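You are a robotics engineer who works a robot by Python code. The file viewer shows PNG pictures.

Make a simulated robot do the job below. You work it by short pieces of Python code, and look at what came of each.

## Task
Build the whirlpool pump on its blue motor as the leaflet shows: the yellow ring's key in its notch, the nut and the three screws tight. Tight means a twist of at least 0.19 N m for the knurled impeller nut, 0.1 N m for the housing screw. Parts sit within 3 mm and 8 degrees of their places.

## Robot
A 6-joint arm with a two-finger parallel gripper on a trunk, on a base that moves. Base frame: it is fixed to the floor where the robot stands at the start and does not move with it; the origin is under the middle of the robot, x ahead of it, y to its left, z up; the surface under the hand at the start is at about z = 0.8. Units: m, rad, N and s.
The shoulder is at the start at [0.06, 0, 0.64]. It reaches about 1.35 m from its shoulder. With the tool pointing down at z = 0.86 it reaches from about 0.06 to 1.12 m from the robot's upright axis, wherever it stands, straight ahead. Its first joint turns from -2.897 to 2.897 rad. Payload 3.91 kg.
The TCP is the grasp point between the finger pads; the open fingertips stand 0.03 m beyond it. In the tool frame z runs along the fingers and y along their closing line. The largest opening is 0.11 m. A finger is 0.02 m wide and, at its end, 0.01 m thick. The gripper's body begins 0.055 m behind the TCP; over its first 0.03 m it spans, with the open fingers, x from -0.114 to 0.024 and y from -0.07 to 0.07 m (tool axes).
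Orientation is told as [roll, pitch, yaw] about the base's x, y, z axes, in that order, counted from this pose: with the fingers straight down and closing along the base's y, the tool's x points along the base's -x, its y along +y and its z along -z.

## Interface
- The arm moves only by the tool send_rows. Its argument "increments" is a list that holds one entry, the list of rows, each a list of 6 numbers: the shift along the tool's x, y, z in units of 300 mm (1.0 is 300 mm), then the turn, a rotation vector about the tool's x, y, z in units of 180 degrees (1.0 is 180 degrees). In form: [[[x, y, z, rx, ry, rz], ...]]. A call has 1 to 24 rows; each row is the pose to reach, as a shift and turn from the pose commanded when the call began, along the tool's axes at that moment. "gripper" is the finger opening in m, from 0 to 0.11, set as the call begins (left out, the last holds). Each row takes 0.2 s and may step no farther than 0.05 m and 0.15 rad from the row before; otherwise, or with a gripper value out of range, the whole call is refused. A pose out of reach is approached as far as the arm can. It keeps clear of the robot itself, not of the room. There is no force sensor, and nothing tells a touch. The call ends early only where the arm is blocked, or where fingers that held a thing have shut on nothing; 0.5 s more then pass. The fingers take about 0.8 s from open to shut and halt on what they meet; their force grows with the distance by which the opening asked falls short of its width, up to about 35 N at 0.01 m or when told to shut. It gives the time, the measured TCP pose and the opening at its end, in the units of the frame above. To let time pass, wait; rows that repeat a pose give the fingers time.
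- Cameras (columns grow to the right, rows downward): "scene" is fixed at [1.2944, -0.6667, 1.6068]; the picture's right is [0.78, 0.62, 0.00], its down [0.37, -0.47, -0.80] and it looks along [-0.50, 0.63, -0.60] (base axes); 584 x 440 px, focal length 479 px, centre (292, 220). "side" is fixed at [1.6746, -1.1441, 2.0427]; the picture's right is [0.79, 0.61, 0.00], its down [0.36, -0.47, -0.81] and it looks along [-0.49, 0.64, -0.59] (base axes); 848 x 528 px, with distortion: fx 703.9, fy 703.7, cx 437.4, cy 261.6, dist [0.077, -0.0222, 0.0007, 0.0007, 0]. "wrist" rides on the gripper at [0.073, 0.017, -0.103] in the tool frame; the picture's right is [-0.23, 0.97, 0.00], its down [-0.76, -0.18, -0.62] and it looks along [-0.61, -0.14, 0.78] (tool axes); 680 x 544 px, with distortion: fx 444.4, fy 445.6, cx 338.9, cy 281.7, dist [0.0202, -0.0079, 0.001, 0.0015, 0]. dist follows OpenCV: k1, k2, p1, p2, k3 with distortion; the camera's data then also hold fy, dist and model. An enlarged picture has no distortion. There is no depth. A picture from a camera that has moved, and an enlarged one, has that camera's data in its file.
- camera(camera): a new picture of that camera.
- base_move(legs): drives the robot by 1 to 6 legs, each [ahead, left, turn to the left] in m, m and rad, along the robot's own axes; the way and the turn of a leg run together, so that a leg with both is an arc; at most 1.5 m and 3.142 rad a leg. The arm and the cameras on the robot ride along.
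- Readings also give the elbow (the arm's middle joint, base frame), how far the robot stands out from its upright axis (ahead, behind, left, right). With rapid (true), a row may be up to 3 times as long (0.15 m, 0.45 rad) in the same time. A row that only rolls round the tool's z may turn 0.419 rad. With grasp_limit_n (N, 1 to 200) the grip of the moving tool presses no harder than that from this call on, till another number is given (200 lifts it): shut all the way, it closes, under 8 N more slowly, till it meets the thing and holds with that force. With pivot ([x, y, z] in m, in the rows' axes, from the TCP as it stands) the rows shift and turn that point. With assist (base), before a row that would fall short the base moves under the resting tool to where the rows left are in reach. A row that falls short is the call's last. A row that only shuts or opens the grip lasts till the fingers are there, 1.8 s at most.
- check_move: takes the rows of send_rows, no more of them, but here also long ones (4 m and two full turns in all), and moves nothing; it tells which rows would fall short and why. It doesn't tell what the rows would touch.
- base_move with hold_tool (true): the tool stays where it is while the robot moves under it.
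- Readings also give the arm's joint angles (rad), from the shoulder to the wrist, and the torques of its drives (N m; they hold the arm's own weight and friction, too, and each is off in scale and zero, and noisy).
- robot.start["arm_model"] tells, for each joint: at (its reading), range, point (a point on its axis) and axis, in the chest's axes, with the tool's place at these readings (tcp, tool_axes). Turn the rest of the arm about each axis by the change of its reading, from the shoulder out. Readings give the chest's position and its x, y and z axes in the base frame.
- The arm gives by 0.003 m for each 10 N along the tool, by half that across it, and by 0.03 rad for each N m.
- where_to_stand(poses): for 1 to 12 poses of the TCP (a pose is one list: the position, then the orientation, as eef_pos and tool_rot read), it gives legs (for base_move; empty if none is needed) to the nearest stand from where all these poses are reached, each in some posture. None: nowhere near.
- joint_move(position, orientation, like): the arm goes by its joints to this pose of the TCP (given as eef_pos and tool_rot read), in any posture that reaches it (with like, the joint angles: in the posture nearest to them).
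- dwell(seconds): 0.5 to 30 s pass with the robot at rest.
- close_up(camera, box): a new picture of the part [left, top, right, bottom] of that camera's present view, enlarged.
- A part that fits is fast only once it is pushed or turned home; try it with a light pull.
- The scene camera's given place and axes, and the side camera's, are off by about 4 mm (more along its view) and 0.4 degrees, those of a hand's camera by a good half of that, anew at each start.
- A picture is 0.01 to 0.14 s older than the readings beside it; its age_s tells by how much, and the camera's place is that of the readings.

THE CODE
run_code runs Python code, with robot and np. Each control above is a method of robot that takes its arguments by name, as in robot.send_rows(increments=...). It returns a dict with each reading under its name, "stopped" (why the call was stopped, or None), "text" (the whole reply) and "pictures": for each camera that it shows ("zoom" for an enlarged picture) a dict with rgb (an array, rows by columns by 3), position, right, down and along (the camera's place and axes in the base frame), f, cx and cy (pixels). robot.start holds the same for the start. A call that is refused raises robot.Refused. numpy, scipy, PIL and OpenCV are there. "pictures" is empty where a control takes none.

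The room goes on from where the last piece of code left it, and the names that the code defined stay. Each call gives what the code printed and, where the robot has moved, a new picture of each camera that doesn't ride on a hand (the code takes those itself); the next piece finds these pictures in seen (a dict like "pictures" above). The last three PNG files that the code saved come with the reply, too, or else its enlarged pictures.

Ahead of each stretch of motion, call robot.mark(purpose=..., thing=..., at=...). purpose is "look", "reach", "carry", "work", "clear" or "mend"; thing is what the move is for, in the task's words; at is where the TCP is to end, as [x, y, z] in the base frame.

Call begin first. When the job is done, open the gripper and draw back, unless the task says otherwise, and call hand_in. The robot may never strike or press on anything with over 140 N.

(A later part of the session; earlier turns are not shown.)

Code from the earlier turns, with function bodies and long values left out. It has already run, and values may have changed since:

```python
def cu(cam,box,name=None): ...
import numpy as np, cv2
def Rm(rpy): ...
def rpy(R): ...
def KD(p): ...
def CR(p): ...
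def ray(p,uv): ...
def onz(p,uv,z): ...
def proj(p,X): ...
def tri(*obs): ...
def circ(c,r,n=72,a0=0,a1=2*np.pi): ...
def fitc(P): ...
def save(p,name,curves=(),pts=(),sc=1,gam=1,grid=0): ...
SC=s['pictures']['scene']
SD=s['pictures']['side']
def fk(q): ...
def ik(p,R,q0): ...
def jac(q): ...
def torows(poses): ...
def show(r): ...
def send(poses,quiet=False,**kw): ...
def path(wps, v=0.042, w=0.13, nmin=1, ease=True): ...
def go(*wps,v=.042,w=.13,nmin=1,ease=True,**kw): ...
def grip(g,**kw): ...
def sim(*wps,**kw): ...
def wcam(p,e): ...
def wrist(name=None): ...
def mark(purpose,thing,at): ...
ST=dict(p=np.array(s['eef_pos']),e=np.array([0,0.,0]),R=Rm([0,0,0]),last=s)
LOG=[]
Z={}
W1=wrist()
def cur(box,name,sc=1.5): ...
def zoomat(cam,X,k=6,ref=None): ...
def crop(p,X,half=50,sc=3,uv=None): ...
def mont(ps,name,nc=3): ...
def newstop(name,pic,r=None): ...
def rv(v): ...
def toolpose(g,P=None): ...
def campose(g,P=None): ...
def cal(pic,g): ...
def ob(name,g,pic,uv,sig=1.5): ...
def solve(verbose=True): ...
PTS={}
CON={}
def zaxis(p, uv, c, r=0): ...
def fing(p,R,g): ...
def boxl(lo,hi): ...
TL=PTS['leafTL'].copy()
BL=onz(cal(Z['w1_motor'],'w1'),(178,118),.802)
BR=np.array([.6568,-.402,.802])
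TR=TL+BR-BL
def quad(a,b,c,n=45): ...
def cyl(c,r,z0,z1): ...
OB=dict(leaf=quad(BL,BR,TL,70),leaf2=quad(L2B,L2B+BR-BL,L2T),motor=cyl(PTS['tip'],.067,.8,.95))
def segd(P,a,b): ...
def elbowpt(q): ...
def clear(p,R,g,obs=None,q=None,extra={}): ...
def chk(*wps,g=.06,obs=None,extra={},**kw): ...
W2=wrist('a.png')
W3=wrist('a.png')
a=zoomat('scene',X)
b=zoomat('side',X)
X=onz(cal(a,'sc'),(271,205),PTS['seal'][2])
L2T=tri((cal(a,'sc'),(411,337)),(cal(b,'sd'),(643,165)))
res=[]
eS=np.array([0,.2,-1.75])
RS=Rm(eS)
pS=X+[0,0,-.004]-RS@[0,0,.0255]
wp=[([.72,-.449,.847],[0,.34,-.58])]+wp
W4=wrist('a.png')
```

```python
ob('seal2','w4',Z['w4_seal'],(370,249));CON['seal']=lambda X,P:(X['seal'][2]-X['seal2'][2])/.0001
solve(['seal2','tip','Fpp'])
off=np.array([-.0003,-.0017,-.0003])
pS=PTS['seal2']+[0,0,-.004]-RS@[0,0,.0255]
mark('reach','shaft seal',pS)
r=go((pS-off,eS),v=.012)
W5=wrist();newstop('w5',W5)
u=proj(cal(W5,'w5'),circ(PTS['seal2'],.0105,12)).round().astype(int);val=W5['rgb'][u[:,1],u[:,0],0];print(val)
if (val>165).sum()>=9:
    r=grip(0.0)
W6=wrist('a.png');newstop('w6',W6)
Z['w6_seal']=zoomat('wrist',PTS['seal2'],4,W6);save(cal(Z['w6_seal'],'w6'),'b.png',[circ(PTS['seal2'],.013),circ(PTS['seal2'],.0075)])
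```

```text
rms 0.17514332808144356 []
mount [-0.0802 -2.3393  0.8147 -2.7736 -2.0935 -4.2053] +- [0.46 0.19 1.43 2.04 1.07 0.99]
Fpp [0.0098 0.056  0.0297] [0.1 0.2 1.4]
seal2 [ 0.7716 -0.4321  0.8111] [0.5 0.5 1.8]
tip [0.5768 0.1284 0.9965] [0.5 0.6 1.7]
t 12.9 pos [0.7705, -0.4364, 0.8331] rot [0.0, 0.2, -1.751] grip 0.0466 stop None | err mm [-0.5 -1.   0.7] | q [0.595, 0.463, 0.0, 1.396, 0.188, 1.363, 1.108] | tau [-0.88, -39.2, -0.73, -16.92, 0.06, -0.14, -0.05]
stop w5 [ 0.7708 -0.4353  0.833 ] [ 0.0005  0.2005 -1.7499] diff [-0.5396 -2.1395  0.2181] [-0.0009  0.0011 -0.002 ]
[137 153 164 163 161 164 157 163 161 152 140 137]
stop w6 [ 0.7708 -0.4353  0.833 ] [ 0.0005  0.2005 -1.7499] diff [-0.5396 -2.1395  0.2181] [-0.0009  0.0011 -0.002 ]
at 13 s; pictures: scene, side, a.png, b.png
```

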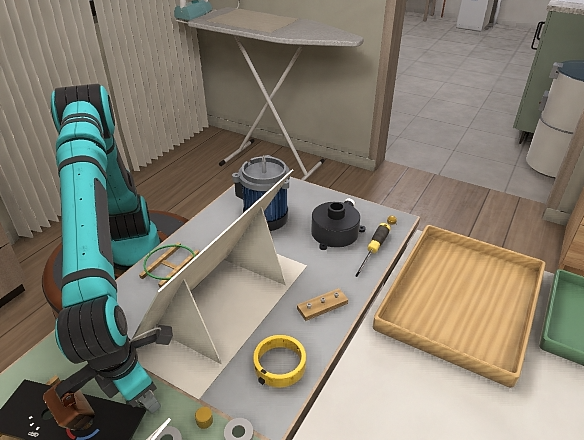

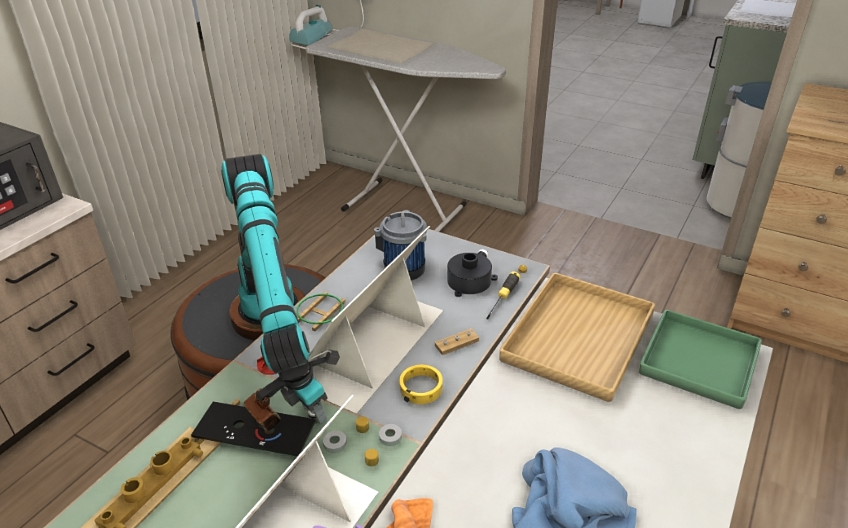

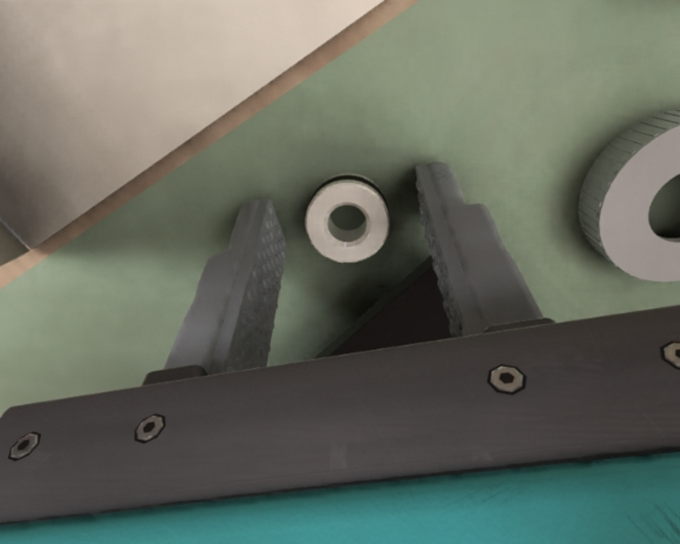

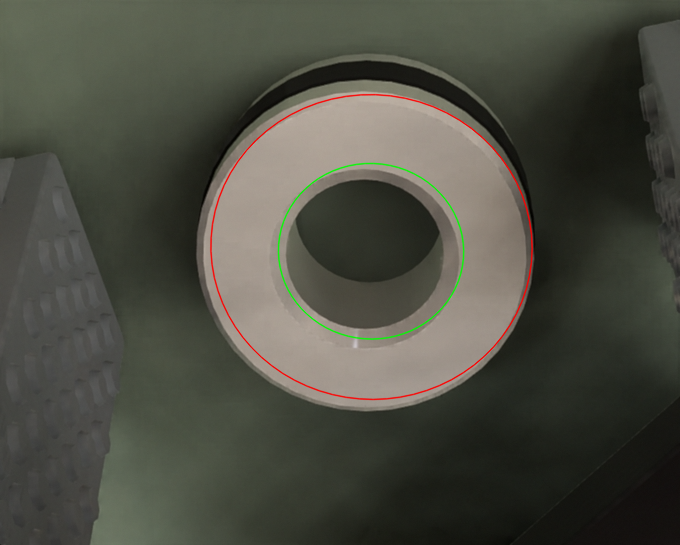

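```python
sd=cal(SD,'sd')
a=cu('side',[180,370,340,470],'a.png')
old=np.array([onz(sd,u,.807) for u in[(222,387),(308,427),(280,458),(192,415)]])
new=np.array([onz(sd,u,.807) for u in[(213,402),(300,454),(192,436)]])
print(old,new,old.mean(0),(new[0]+new[1])/2)
d0=old[2]-old[3];d1=new[1]-new[2];print(np.degrees(np.arctan2(d0[1],d0[0])),np.degrees(np.arctan2(d1[1],d1[0])))
for l in LOG: print(l['clock'],l['joint torques'])
```

```text
[[ 0.539  -0.5078  0.807 ]
 [ 0.7916 -0.4713  0.807 ]
 [ 0.8056 -0.5667  0.807 ]
 [ 0.5549 -0.604   0.807 ]] [[ 0.5608 -0.5507  0.807 ]
 [ 0.8321 -0.5338  0.807 ]
 [ 0.6055 -0.6415  0.807 ]] [ 0.6728 -0.5374  0.807 ] [ 0.6964 -0.5422  0.807 ]
8.46765745596328 25.42672319085206
3.6 [-0.62, -8.84, -0.77, -15.88, 0.08, -0.4, -0.03]
7.3 [-0.33, -40.59, -0.61, -17.06, -0.1, 0.14, -0.08]
8.6 [-0.21, -40.37, -0.69, -16.78, -0.13, 0.06, -0.06]
11.7 [-1.33, -37.64, -0.81, -15.73, 0.13, -0.16, -0.07]
12.9 [-0.88, -39.2, -0.73, -16.92, 0.06, -0.14, -0.05]
at 13 s; pictures: a.png
```

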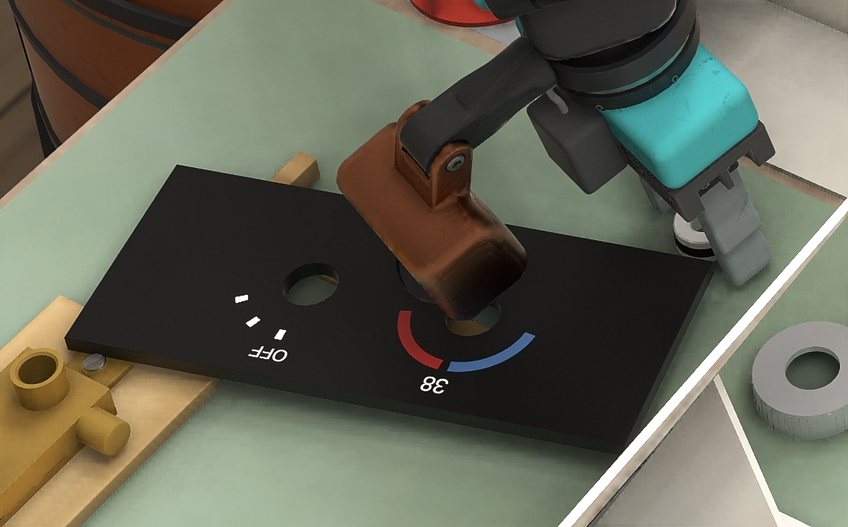

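```python
sc=cal(SC,'sc');w1=cal(W1,'w1');w2=cal(W2,'w2');w4=cal(W4,'w4');w5=cal(W5,'w5');az=cal(a,'sd')
print('corner',tri((sd,(307.3,422.3)),(w1,(127,176)),(sc,(136,417))))
print('hole',tri((sd,(264.2,423.4)),(w1,(55,122)),(w2,(70,233))))
zt=tri((sd,(307.3,422.3)),(w1,(127,176)),(sc,(136,417)))[0][2]
old=np.array([onz(sd,u,zt) for u in[(222,386.5),(307.3,425.5),(279,457.5),(192,414.5)]])
new=np.array([onz(az,u,zt) for u in[(177,165),(714,261),(626,445),(66,338)]])
print(old,new,old.mean(0),new.mean(0))
for nm,w,us in[('w3',cal(W3,'w3'),[(0,112),(320,358)]),('w4',w4,[(277,318),(420,217)]),('w5',w5,[(320,357),(433,262)])]: print(nm,[onz(w,u,zt) for u in us])
save(crop(sd,old.mean(0),75,5),'a.png',[np.vstack([old,old[:1]]),np.vstack([new,new[:1]])])
b=cu('scene',[0,340,170,440],'b.png')
```

```text
corner (array([ 0.7927, -0.4709,  0.8191]), [0.002935206297240397, 0.0006403574897885228, 0.003155903227929117])
hole (array([ 0.6873, -0.5248,  0.8338]), [0.030625231906396096, 0.014647408228137388, 0.03871977550107864])
[[ 0.5489 -0.513   0.8191]
 [ 0.7959 -0.4758  0.8191]
 [ 0.8114 -0.5727  0.8191]
 [ 0.5647 -0.6084  0.8191]] [[ 0.57   -0.5555  0.8191]
 [ 0.7977 -0.4512  0.8191]
 [ 0.8394 -0.5422  0.8191]
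 [ 0.6118 -0.6458  0.8191]] [ 0.6802 -0.5425  0.8191] [ 0.7047 -0.5487  0.8191]
w3 [array([ 0.6186, -0.4937,  0.8191]), array([ 0.7411, -0.4787,  0.8191])]
w4 [array([ 0.7289, -0.4824,  0.8191]), array([ 0.7915, -0.4646,  0.8191])]
w5 [array([ 0.7441, -0.4723,  0.8191]), array([ 0.7926, -0.4514,  0.8191])]
at 13 s; pictures: a.png, b.png
```

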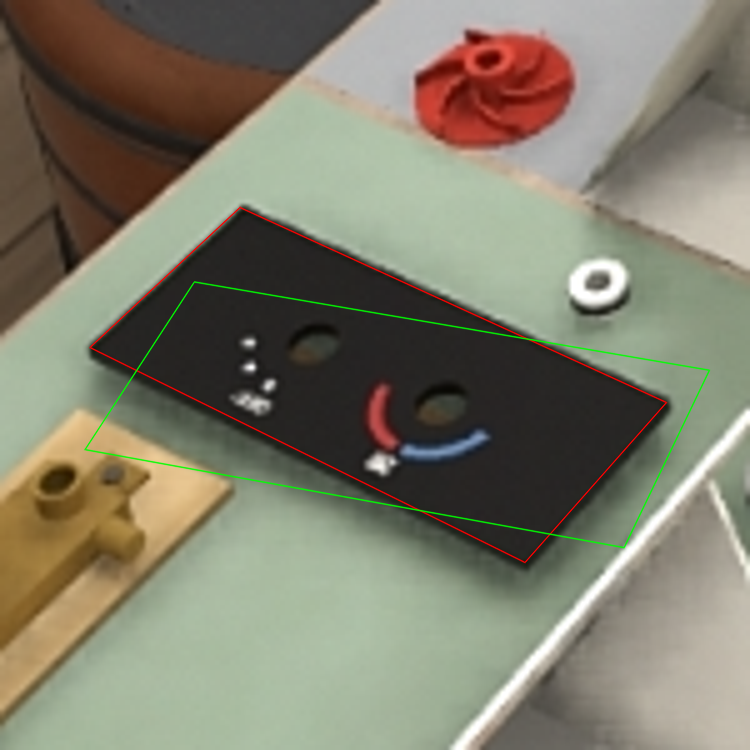

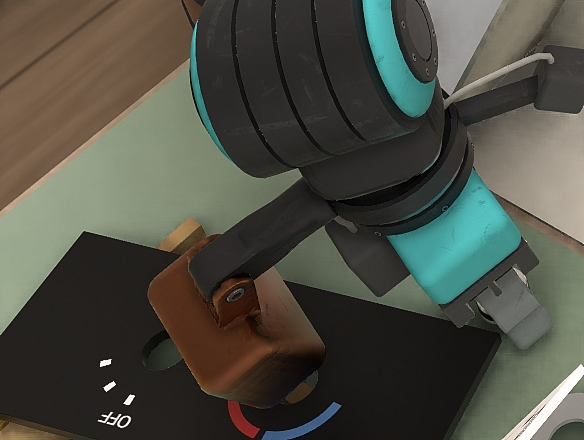

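```python
OB['plate']=quad(new[0],new[1],new[3],70)
ob('seal2','w5',Z['w6_seal'],(364.5,257))
r=grip(0.0)
W6=wrist();newstop('w6',W6)
Z['w6b']=zoomat('wrist',PTS['seal2'],4,W6);save(cal(Z['w6b'],'w6'),'b.png',[circ(PTS['seal2'],.013),circ(PTS['seal2'],.0075)])
held=dict(seal=([-.015,-.014,.02],[.015,.014,.035]))
C=PTS['tip'].copy()
eP=np.array([0,.2,-1.2]);pre=C+[0,0,.045]-Rm(eP)@[0,0,.033]
wp=[([.773,-.441,.858],eS),([.765,-.485,.885],eS),([.68,-.49,.98],[0,.2,-1.65]),([.58,-.33,1.10],[0,.2,-1.5]),([.565,.04,1.11],eP),(pre,eP)]
P=chk(*wp,g=.028,extra=held,v=.006,w=.03)
for yaw in(-1.75,-1.5,-1.2,-.8,0,.5,1): print(yaw,clear(np.r_[C[:2],.982],Rm([0,.2,yaw]),.045,['leaf']))
```

```text
t 13.7 pos [0.7707, -0.4359, 0.8333] rot [-0.001, 0.202, -1.751] grip 0.0257 stop None | err mm [-0.3 -0.5  0.9] | q [0.595, 0.463, 0.0, 1.395, 0.188, 1.365, 1.108] | tau [0.02, -39.33, -0.63, -17.42, 0.01, -0.06, -0.06]
stop w6 [ 0.771  -0.4349  0.8331] [-0.0008  0.2021 -1.7499] diff [-0.5026 -2.0858  0.3472] [-0.      0.0004 -0.0021]
153 rows; qmin [-0.16 -0.12  0.    1.25  0.15  1.37  0.88] qmax [0.72 0.49 0.   1.68 0.19 1.75 1.37] clear [(0.0048, 'f+t', 'plate', 3), (0.0052, 'f+t', 'plate', 2), (0.0054, 'cam', 'leaf', 6)]
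-1.75 [(0.0986, 'body', 'leaf'), (0.1033, 'brown', 'leaf'), (0.1098, 'f+b', 'leaf')]
-1.5 [(0.0797, 'brown', 'leaf'), (0.1001, 'body', 'leaf'), (0.1038, 'brk', 'leaf')]
-1.2 [(0.0471, 'brown', 'leaf'), (0.0726, 'brk', 'leaf'), (0.1098, 'body', 'leaf')]
-0.8 [(0.0301, 'brown', 'leaf'), (0.0463, 'brk', 'leaf'), (0.1275, 'body', 'leaf')]
0 [(0.0627, 'brown', 'leaf'), (0.0781, 'brk', 'leaf'), (0.1049, 'body', 'leaf')]
0.5 [(0.0993, 'body', 'leaf'), (0.105, 'f-t', 'leaf'), (0.1063, 'f-b', 'leaf')]
1 [(0.1033, 'f-t', 'leaf'), (0.1074, 'f-b', 'leaf'), (0.1105, 'body', 'leaf')]
at 14 s; pictures: scene, side, b.png
```

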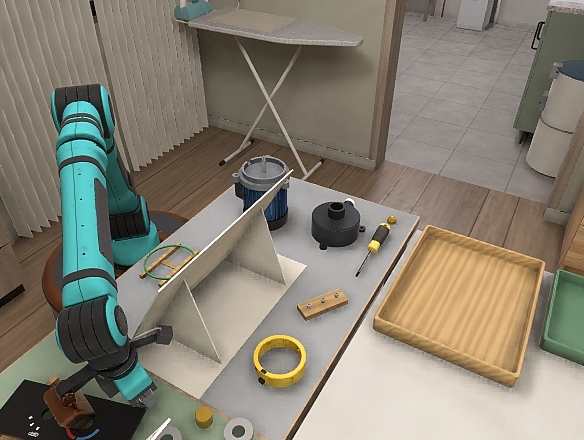

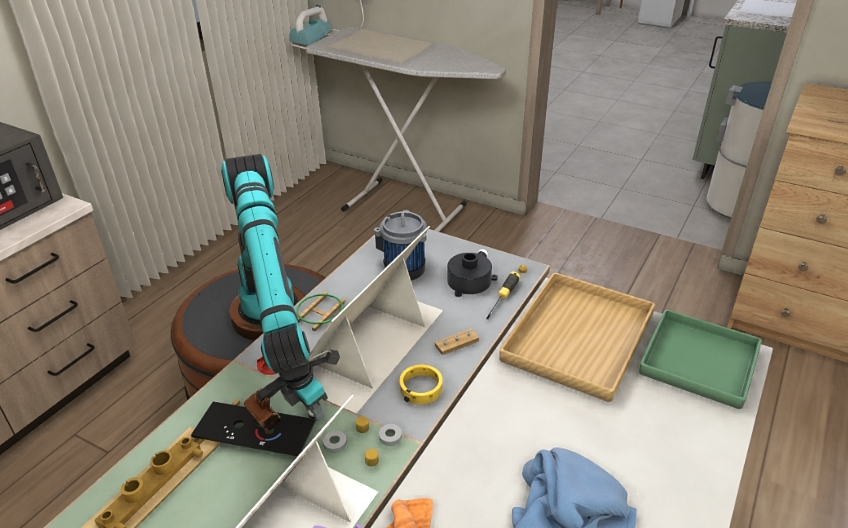

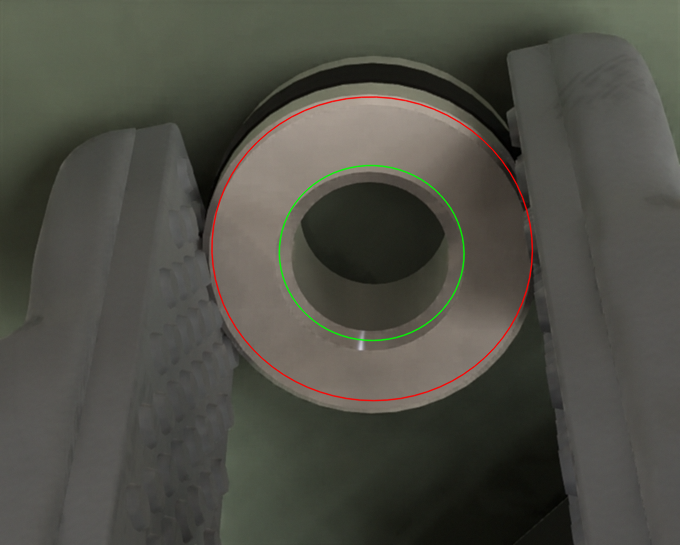

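```python
eP=np.array([0,.2,-1.65])
ob('seal2h','w6',Z['w6b'],(369.5,259.5))
p6,R6=toolpose('w6');Xh=onz(cal(Z['w6b'],'w6'),(369.5,259.5),PTS['seal2'][2]);hS=R6.T@(Xh-p6);print('seal top in tool',hS)
pre=C+[0,0,.011+.015]-Rm(eP)@hS
best=None
for dx in(0,.004,.008):
  for yw in(-1.75,-1.83):
    wp=[([.771+dx,-.436,.856],[0,.2,yw]),([.77+dx,-.485,.88],eS),([.68,-.49,.98],[0,.2,-1.7]),([.58,-.33,1.09],eP),([.565,.06,1.095],eP),(pre,eP)]
    print(dx,yw,end=' ');P=chk(*wp[:3],g=.028,extra=held,v=.006,w=.03)
```

```text
seal top in tool [-0.002  -0.0001  0.022 ]
0 -1.75 38 rows; qmin [0.59 0.37 0.   1.23 0.17 1.37 0.99] qmax [0.71 0.5  0.   1.39 0.19 1.61 1.12] clear [(0.0045, 'cam', 'leaf', 7), (0.0047, 'cam', 'leaf', 6), (0.0055, 'cam', 'leaf', 5)]
0 -1.83 38 rows; qmin [0.59 0.37 0.   1.23 0.17 1.36 0.99] qmax [0.71 0.5  0.   1.39 0.19 1.61 1.19] clear [(0.0055, 'f+t', 'plate', 0), (0.0061, 'f+t', 'plate', 1), (0.0066, 'f+t', 'plate', 2)]
0.004 -1.75 39 rows; qmin [0.59 0.37 0.   1.22 0.17 1.37 0.99] qmax [0.71 0.51 0.   1.39 0.19 1.61 1.12] clear [(0.0057, 'f+t', 'plate', 0), (0.0058, 'f+t', 'plate', 1), (0.0063, 'f+t', 'plate', 2)]
0.004 -1.83 39 rows; qmin [0.59 0.37 0.   1.22 0.17 1.36 0.99] qmax [0.71 0.51 0.   1.39 0.19 1.61 1.19] clear [(0.0052, 'f+t', 'plate', 2), (0.0053, 'f+t', 'plate', 1), (0.0054, 'f+t', 'plate', 0)]
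0.008 -1.75 39 rows; qmin [0.59 0.37 0.   1.22 0.17 1.37 0.99] qmax [0.71 0.52 0.   1.39 0.19 1.61 1.12] clear [(0.0052, 'f+t', 'plate', 1), (0.0053, 'f+t', 'plate', 0), (0.0062, 'seal', 'plate', 5)]
0.008 -1.83 39 rows; qmin [0.59 0.37 0.   1.21 0.17 1.36 0.99] qmax [0.71 0.51 0.   1.39 0.19 1.61 1.2 ] clear [(0.0045, 'f+t', 'plate', 1), (0.0049, 'f+t', 'plate', 2), (0.0052, 'f+t', 'plate', 0)]
at 14 s; pictures: none, as the robot has not moved
```

```python
wp=[([.7735,-.434,.848],[0,.2,-1.78]),([.778,-.442,.860],[0,.2,-1.83]),([.772,-.487,.88],[0,.2,-1.78]),([.68,-.495,.98],[0,.2,-1.7]),([.58,-.33,1.09],eP),([.565,.06,1.095],eP),(pre,eP)]
P=chk(*wp,g=.028,extra=held,v=.008,w=.03)
def path2(segs):
    # segs: list of (waypoints, v): joined without a stop
    keep=dict(ST);P=[]
    for i,(w_,v) in enumerate(segs):
        p_,e_=path(w_,v=v,ease=(i==len(segs)-1));P+=p_;ST['p']=np.array(w_[-1][0],float);ST['e']=e_
    ST.update(keep);return P,e_
def go2(segs,**kw):
    P,e=path2(segs);r=send(P,**kw)
    if not r['stopped']: ST['e']=np.array(e)
    return r
segs=[(wp[:2],.011),(wp[2:3],.02),(wp[3:],.048)]
print(len(path2(segs)[0]))
mark('carry','shaft seal',pre)
r=go2(segs)
W7=wrist('a.png');newstop('w7',W7)
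p,R=toolpose('w7');Xs=p+R@hS
Z['w7']=zoomat('wrist',Xs-[0,0,.015],3,W7);save(cal(Z['w7'],'w7'),'b.png',[circ(Xs,.013),circ(Xs,.0075),circ(C,.003),circ([C[0],C[1],.949],.006)])
Z['sc7']=zoomat('scene',C);save(cal(Z['sc7'],'sc'),'c.png',[circ(Xs,.013),circ(Xs-[0,0,.01],.014),circ(C,.003)],sc=2)
```

```text
118 rows; qmin [-0.17 -0.16  0.    1.24  0.16  1.37  0.96] qmax [0.73 0.51 0.   1.76 0.2  1.71 1.81] clear [(0.0044, 'seal', 'plate', 3), (0.0062, 'seal', 'plate', 4), (0.0065, 'f+t', 'plate', 0)]
25
t 20.4 pos [0.5756, 0.1246, 1.0475] rot [-0.001, 0.201, -1.647] grip 0.0257 stop None | err mm [-1.1 -1.4  3. ] | q [-0.164, -0.133, 0.0, 1.758, 0.194, 1.471, 1.796] | tau [0.03, -12.8, -0.79, -17.42, 0.05, -0.19, -0.1]
stop w7 [0.5758 0.1252 1.0471] [-0.0005  0.1993 -1.6473] diff [-0.4004 -1.299   0.7261] [0.0035 0.0007 0.0009]
at 20 s; pictures: scene, side, a.png, b.png, c.png
```

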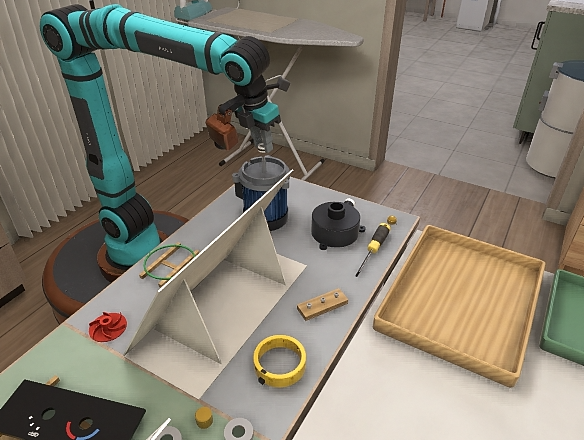

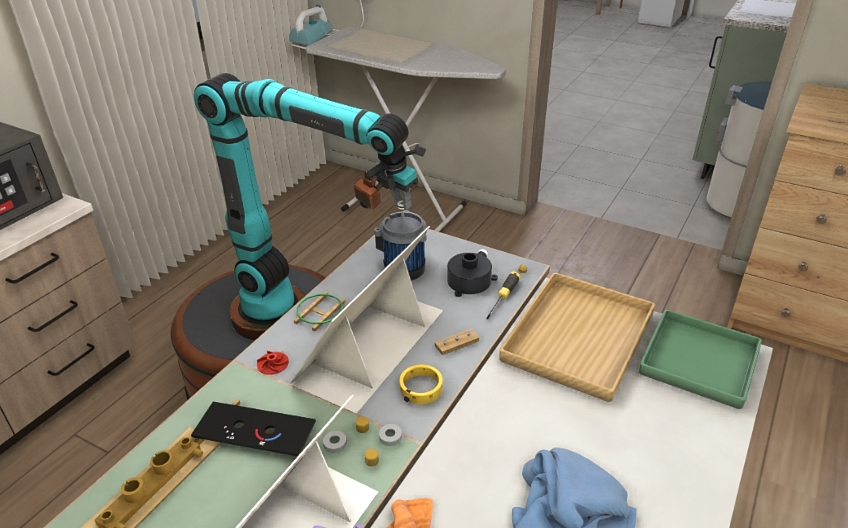

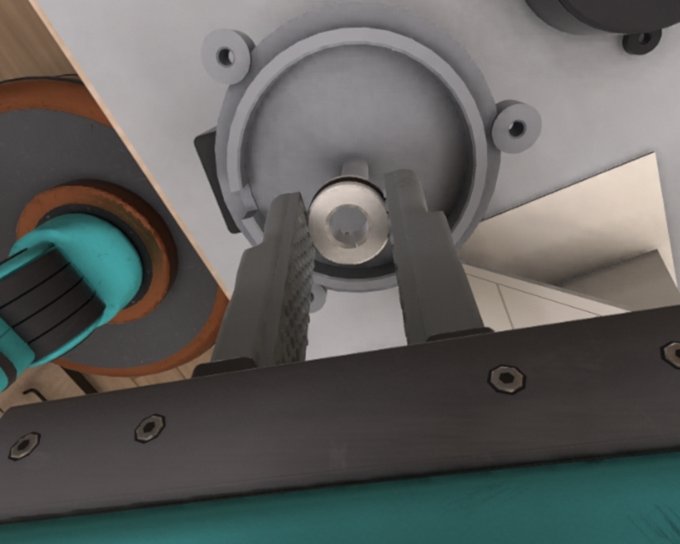

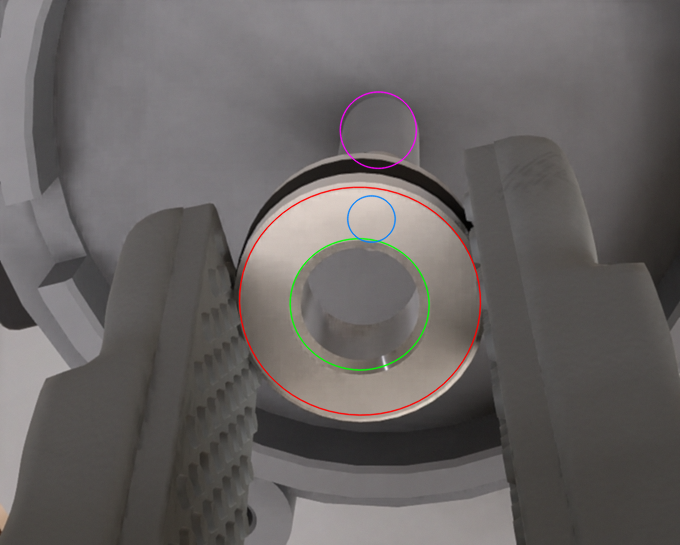

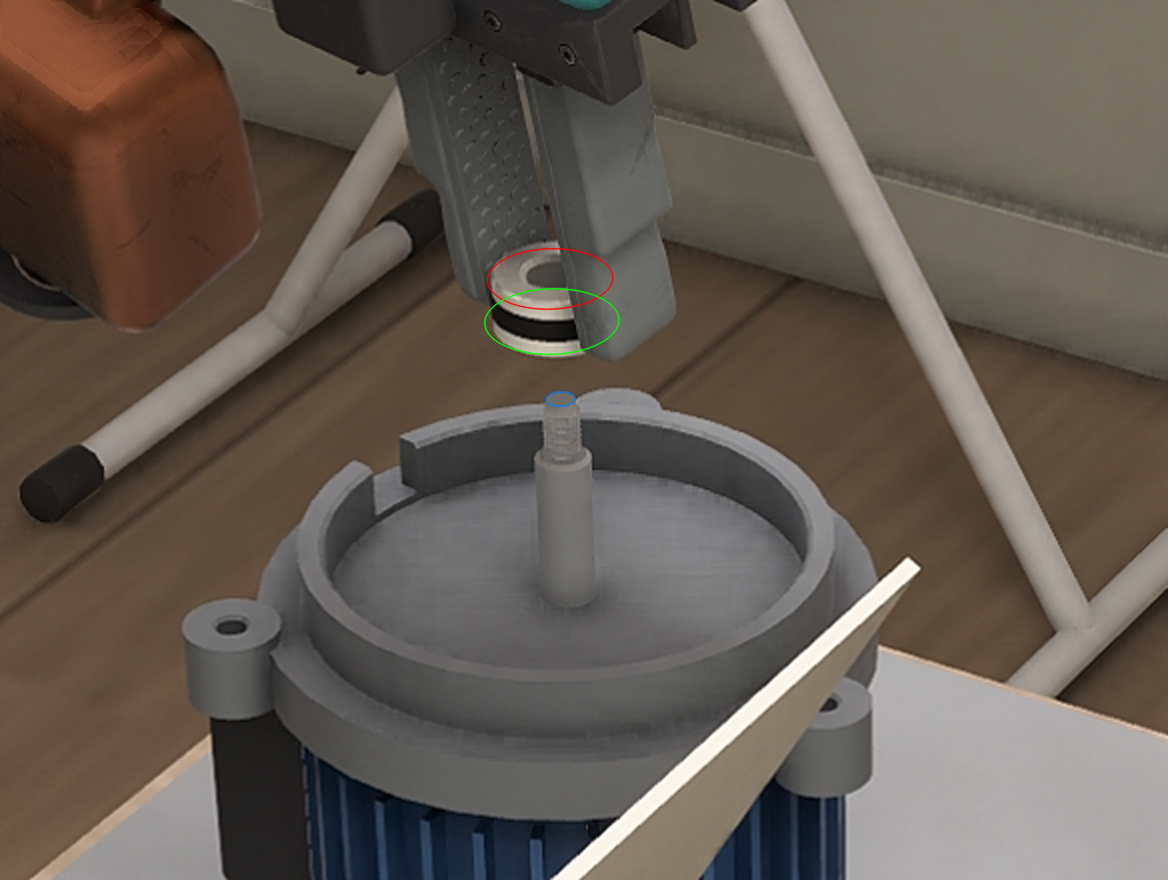

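```python
Z['w7B']=cu('wrist',[460,83,573,173]);Z['w7C']=cu('wrist',[170,10,283,100]);Z['w7h']=cu('wrist',[567,0,680,90])
mont([Z['w7B'],Z['w7C']],'a.png');save(Z['w7h'],'b.png',gam=.6)
Z['w7N']=cu('wrist',[190,155,303,245],'c.png')
```

```text
at 20 s; pictures: a.png, b.png, c.png
```

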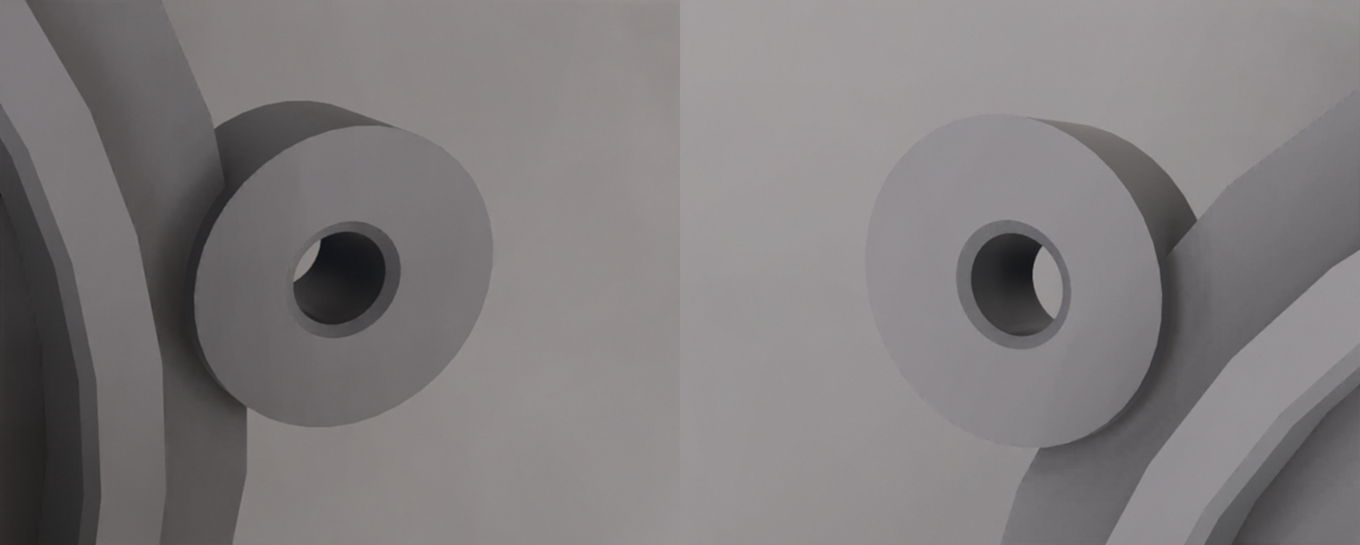

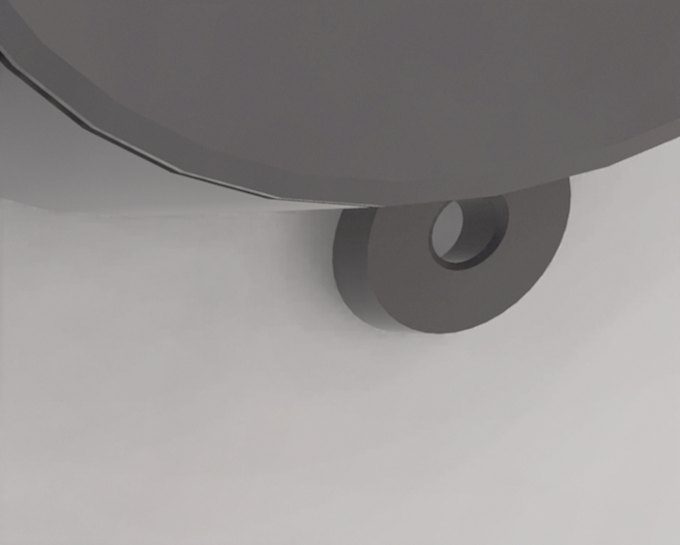

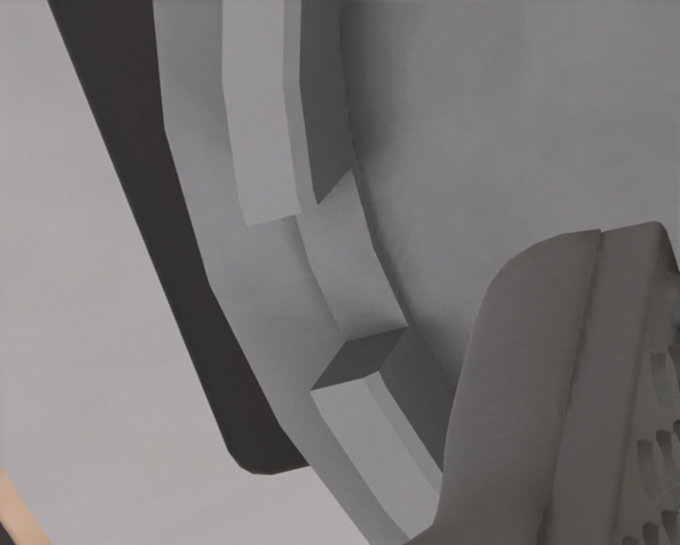

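```python
ob('lugB','w7',Z['w7B'],(343.5,279.5));ob('lugC','w7',Z['w7C'],(333.5,284.5));ob('lugC','sd',Z['sd_motor'],(879/2,403/2),2);ob('hl1','w7',Z['w7h'],(468.5,229),2)
ob('n1','w7',Z['w7N'],(246,225),2);ob('n2','w7',Z['w7N'],(311,390),2)
ob('n1','sc',Z['sc7'],(399/2,437/2));ob('n2','sc',Z['sc7'],(355/2,460/2));ob('n1','sd',Z['sd_motor'],(682/2,435/2));ob('n2','sd',Z['sd_motor'],(644/2,459/2))
ob('C3','sc@w7',Z['sc7'],(492.5/2,20/2));ob('C4','sc@w7',Z['sc7'],(567.5/2,54.5/2))
PTS['C3']=PTS['C2']*[1,-1,1];PTS['C4']=PTS['C1']*[1,-1,1]
CON['body2']=lambda X,P:np.r_[X['C2']*[1,-1,1]-X['C3'],X['C1']*[1,-1,1]-X['C4']]/.00005
CON['lugs']=lambda X,P:np.r_[X['lugA'][2]-X['lugB'][2],X['lugC'][2]-X['lugB'][2],X['n1'][2]-X['n2'][2],np.diff([np.hypot(*(X[k]-X['tip'])[:2]) for k in('lugA','lugB','lugC')])]/.0001
solve(['lugA','lugB','lugC','tip','n1','n2','Fpp','seal2','imp','hl1'])
C=PTS['tip'].copy()
for n in('lugA','lugB','lugC','n1','n2'): X=PTS[n]-C;print(n,np.degrees(np.arctan2(X[1],X[0])),np.hypot(*X[:2]))
p6,R6=toolpose('w5');Xh=onz(cal(Z['w6b'],'w5'),(369.5,259.5),PTS['seal2'][2]);hS=R6.T@(Xh-p6);print('seal top in tool',hS)
p,R=toolpose('w7');Xs=p+R@hS;print('seal - tip',Xs-C,'off',p-ST['p'],rpy(R),rpy(R6))
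```

```text
rms 0.22501129105939358 []
mount [ 0.1749 -2.1207  0.9783 -4.6286 -3.1358 -3.8749] +- [0.4  0.16 1.34 1.6  0.94 0.9 ]
Fpp [0.0098 0.056  0.0297] [0.1 0.2 1.3]
hl1 [0.7752 0.1244 0.8076] [0.6 0.6 1.6]
imp [ 0.5672 -0.3757  0.8217] [3.2 1.7 3.7]
lugA [0.5325 0.0696 0.9522] [0.4 0.5 1.5]
lugB [0.65   0.1249 0.9522] [0.4 0.5 1.5]
lugC [0.5373 0.1894 0.9522] [0.4 0.5 1.5]
n1 [0.52   0.1371 0.9632] [0.5 0.5 1.5]
n2 [0.5196 0.1233 0.9632] [0.5 0.5 1.5]
seal2 [ 0.7715 -0.432   0.8118] [0.4 0.4 1.6]
tip [0.5769 0.1279 0.997 ] [0.4 0.4 1.5]
lugA -127.33615597157021 0.07321521388188407
lugB -2.2821459243360627 0.07320777782330032
lugC 122.7401399310846 0.07321503185504682
n1 170.7979450138544 0.05766617646971857
n2 -175.48141314575977 0.05750073450045046
seal top in tool [-0.0015  0.      0.0213]
seal - tip [-0.0008  0.0005  0.0289] off [-0.0008 -0.0004  0.0026] [-0.0014  0.1987 -1.6476] [ 0.0005  0.2005 -1.7499]
at 20 s; pictures: none, as the robot has not moved
```

```python
tg=ST['p']+[.0008,-.0005,-.029]
mark('carry','shaft seal',tg+[0,0,-.035])
r=go((tg,eP),v=.012)
W8=wrist();newstop('w8',W8)
p,R=toolpose('w8');Xs=p+R@hS;print(Xs-C)
Z['w8']=zoomat('wrist',Xs,4,W8);save(cal(Z['w8'],'w8'),'b.png',[circ(Xs,.013),circ(Xs,.0075),circ(C,.003)])
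Z['sc8']=zoomat('scene',C);save(crop(cal(Z['sc8'],'sc'),C,80,4),'c.png',[circ(Xs,.013),circ(Xs-[0,0,.01],.014),circ(C,.003)])
```

```text
t 21.6 pos [0.5771, 0.1256, 1.0165] rot [-0.003, 0.201, -1.647] grip 0.0257 stop None | err mm [-0.4  0.1  1. ] | q [-0.164, -0.129, 0.0, 1.812, 0.195, 1.415, 1.785] | tau [-0.61, -13.31, -0.68, -17.7, -0.05, -0.18, -0.03]
stop w8 [0.5777 0.1255 1.0162] [-0.0018  0.2003 -1.647 ] diff [-1.1015  0.1889  0.6178] [0.0016 0.0023 0.0004]
[ 0.001   0.0004 -0.002 ]
at 22 s; pictures: scene, side, b.png, c.png
```

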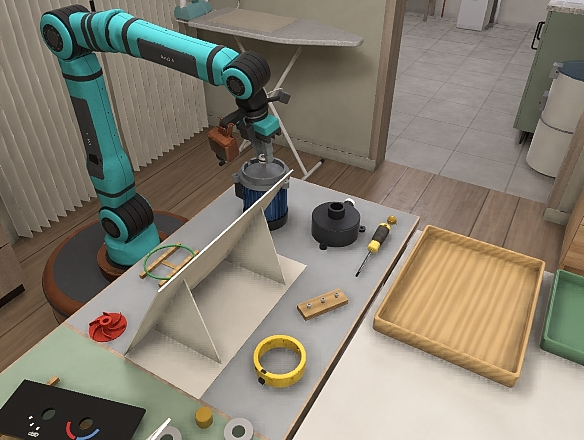

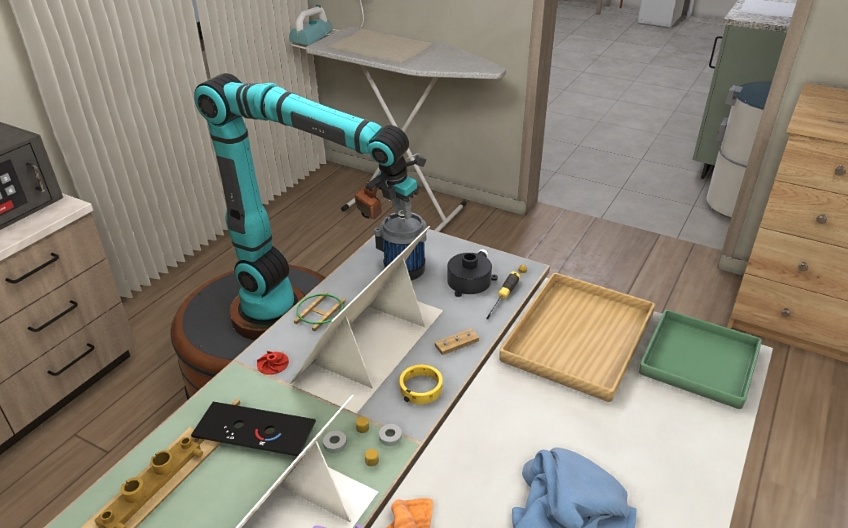

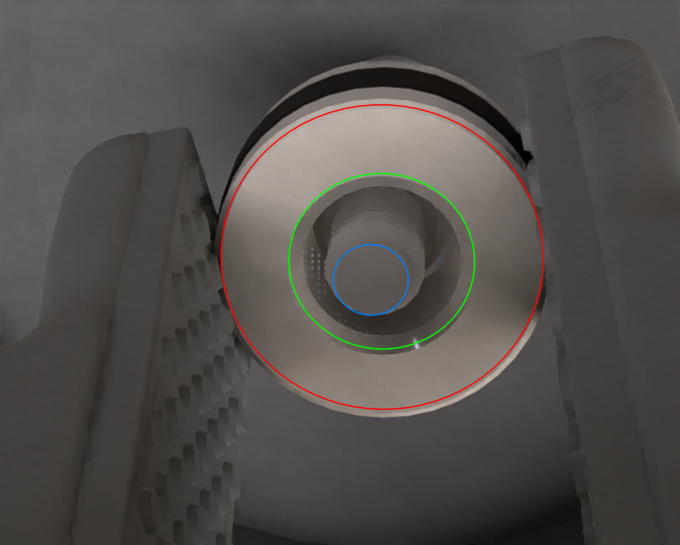

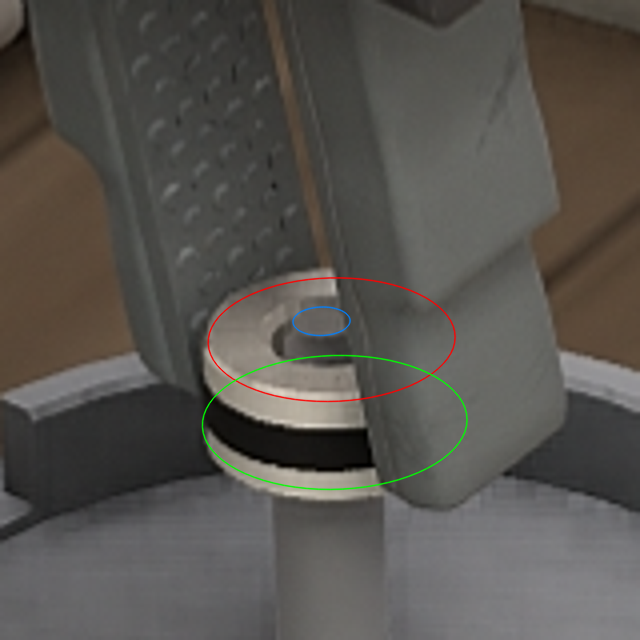

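```python
b=ST['p']+[-.0005,-.0003,0]
r=go((b+[0,0,-.003],eP),(b+[0,0,-.034],eP),v=.006)
W9=wrist();newstop('w9',W9)
p,R=toolpose('w9');Xs=p+R@hS;print(Xs-C,Xs)
Z['w9']=zoomat('wrist',Xs,3,W9);save(cal(Z['w9'],'w9'),'b.png',[circ(Xs,.013),circ(Xs,.0075),circ(C,.003)],gam=.7)
Z['sc9']=zoomat('scene',C);save(crop(cal(Z['sc9'],'sc'),Xs,80,4),'c.png',[circ(Xs,.013),circ([C[0],C[1],.949],.014)])
```

```text
t 23.3 pos [0.5766, 0.124, 0.9842] rot [-0.003, 0.203, -1.647] grip 0.0257 stop None | err mm [-0.4 -1.2  2.7] | q [-0.162, -0.126, 0.0, 1.869, 0.199, 1.358, 1.772] | tau [0.83, -11.74, -0.75, -16.55, -0.31, -0.55, -0.08]
stop w9 [0.5769 0.1239 0.9838] [-0.0038  0.2012 -1.6476] diff [-0.6196  0.1641  0.7402] [ 0.0035 -0.0019  0.0008]
[ 0.0002 -0.0011 -0.0344] [0.5771 0.1267 0.9627]
at 23 s; pictures: scene, side, b.png, c.png
```

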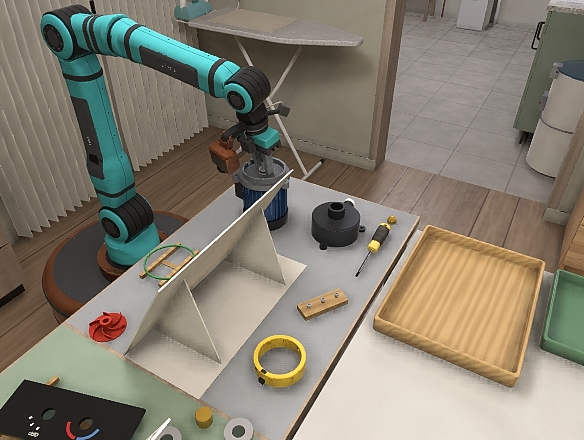

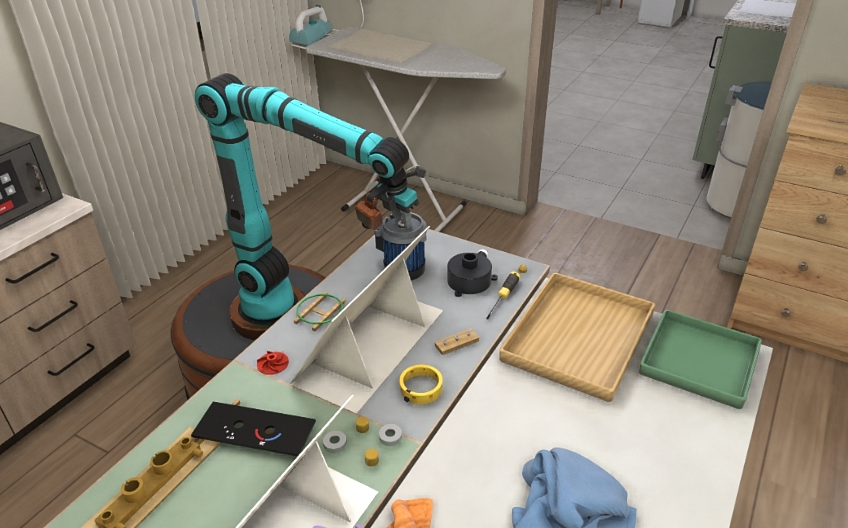

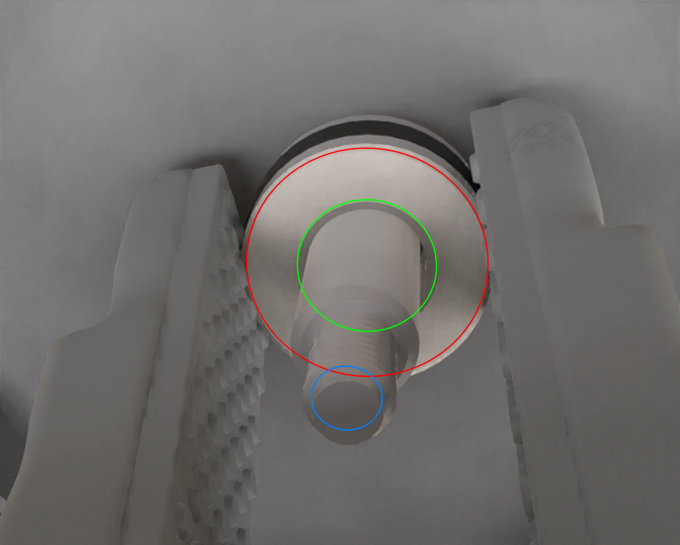

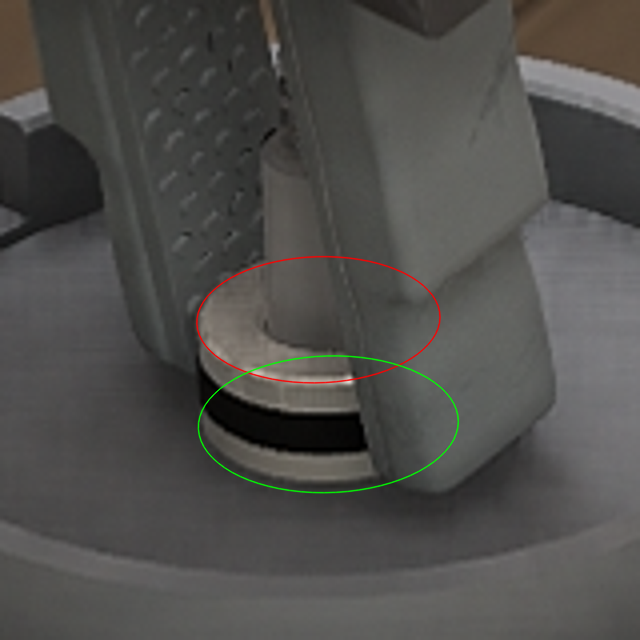

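```python
tg=ST['p']+[0,0,-.004]
mark('work','shaft seal',tg)
r=go((tg,eP),v=.002)
W=wrist();newstop('w10',W)
p,R=toolpose('w10');Xs=p+R@hS;print(Xs-C,Xs)
a=zoomat('wrist',Xs,3,W);b=zoomat('scene',C);mont([a,crop(cal(b,'sc'),[C[0],C[1],.9627],80,4)],'a.png')
```

```text
t 24.2 pos [0.5763, 0.1239, 0.9842] rot [0.001, 0.202, -1.648] grip 0.0257 stop None | err mm [-0.7 -1.3  6.7] | q [-0.162, -0.127, 0.0, 1.871, 0.199, 1.353, 1.77] | tau [-0.42, -8.43, -0.93, -11.95, -0.38, 0.19, -0.05]
stop w10 [0.5769 0.1241 0.9832] [ 0.0002  0.2016 -1.6473] diff [-1.1348 -0.4819  1.9972] [ 0.0008 -0.0016 -0.0018]
[ 0.0002 -0.0009 -0.035 ] [0.5771 0.1269 0.962 ]
at 24 s; pictures: scene, side, a.png
```

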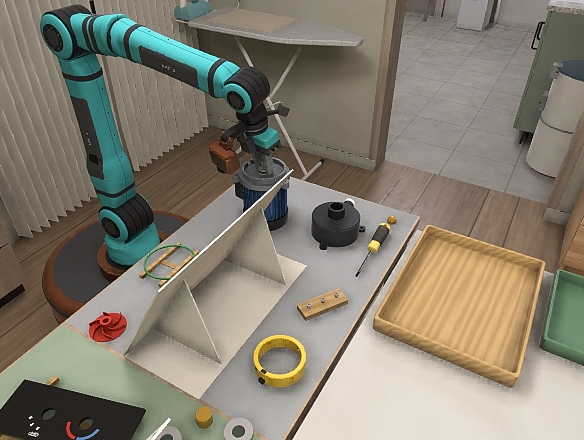

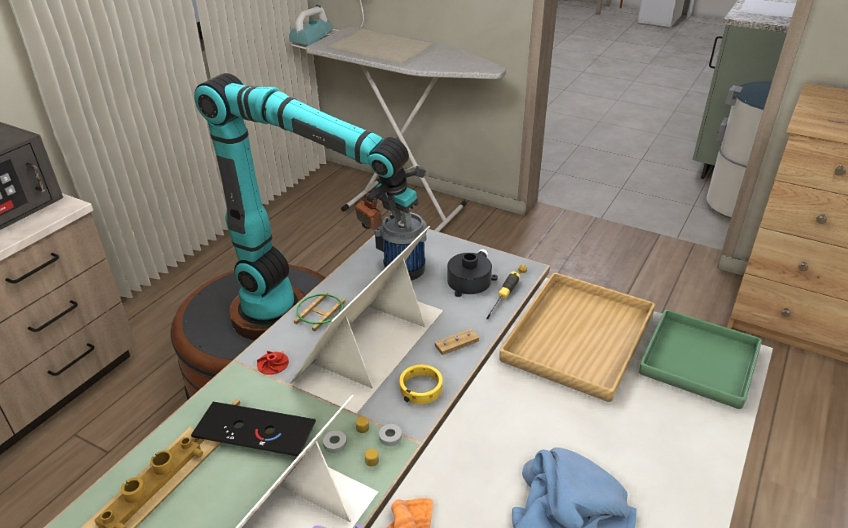

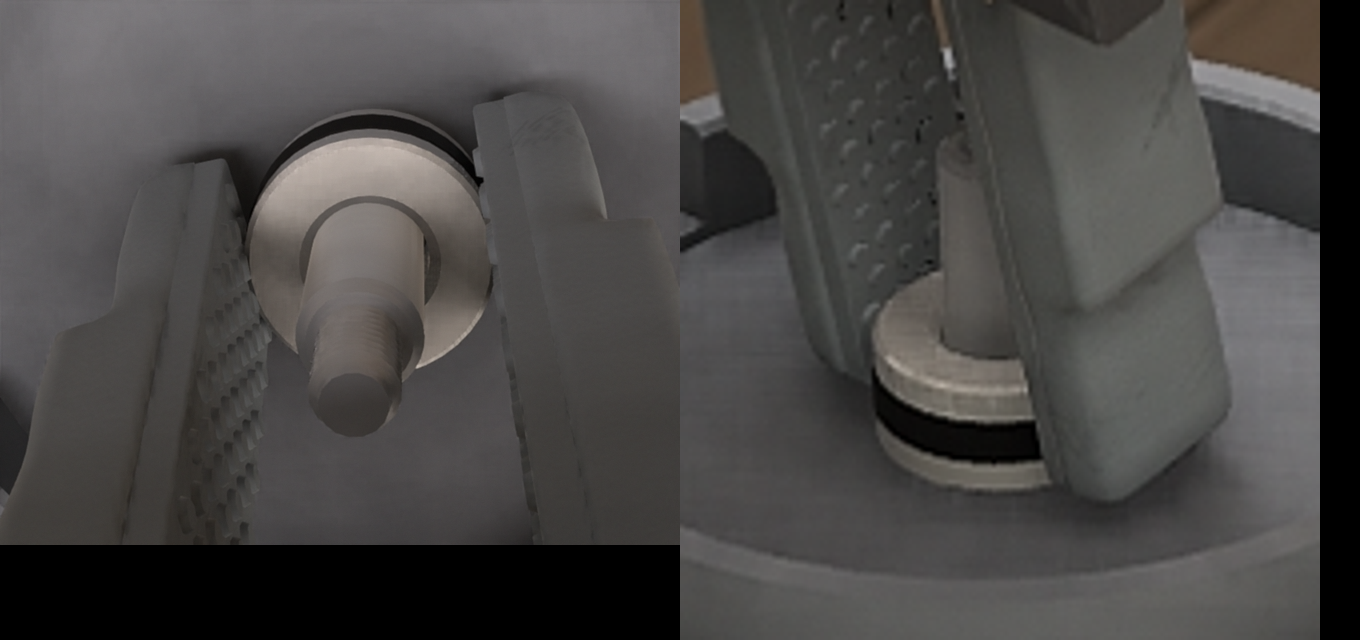

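```python
print('floor',zaxis(cal(Z['sc7'],'sc'),(568/2,607/2),C,.006),zaxis(cal(Z['sd_motor'],'sd'),(843/2,596/2),C,.006),'seal bottom',zaxis(crop(cal(b,'sc'),[C[0],C[1],.9627],80,4),(325,489),C,.014))
tg=ST['p']+[0,0,.0078]
mark('work','shaft seal',tg)
r=go((tg,eP),v=.004)
W=wrist();newstop('w11',W)
p,R=toolpose('w11');Xs=p+R@hS;print(Xs-C,Xs)
b2=zoomat('scene',C);mont([crop(cal(x,'sc'),[C[0],C[1],.9627],80,4) for x in(b,b2)],'a.png')
```

```text
floor (np.float64(0.9493870206610973), np.float64(0.0059999999999909666)) (np.float64(0.9484413972822767), np.float64(0.005999999999969332)) seal bottom (np.float64(0.9499537706658506), np.float64(0.014000000000000875))
t 25.1 pos [0.5761, 0.1251, 0.9856] rot [-0.005, 0.198, -1.646] grip 0.0257 stop None | err mm [-0.9 -0.1  0.3] | q [-0.164, -0.127, 0.0, 1.864, 0.197, 1.361, 1.773] | tau [-0.11, -13.32, -0.73, -18.16, 0.05, -0.2, -0.08]
stop w11 [0.5764 0.1252 0.9853] [-0.0041  0.1986 -1.6468] diff [-0.6847 -0.1937  0.6525] [-0.001   0.0018  0.002 ]
[-0.0003  0.0001 -0.0329] [0.5766 0.1279 0.9641]
at 25 s; pictures: scene, side, a.png
```

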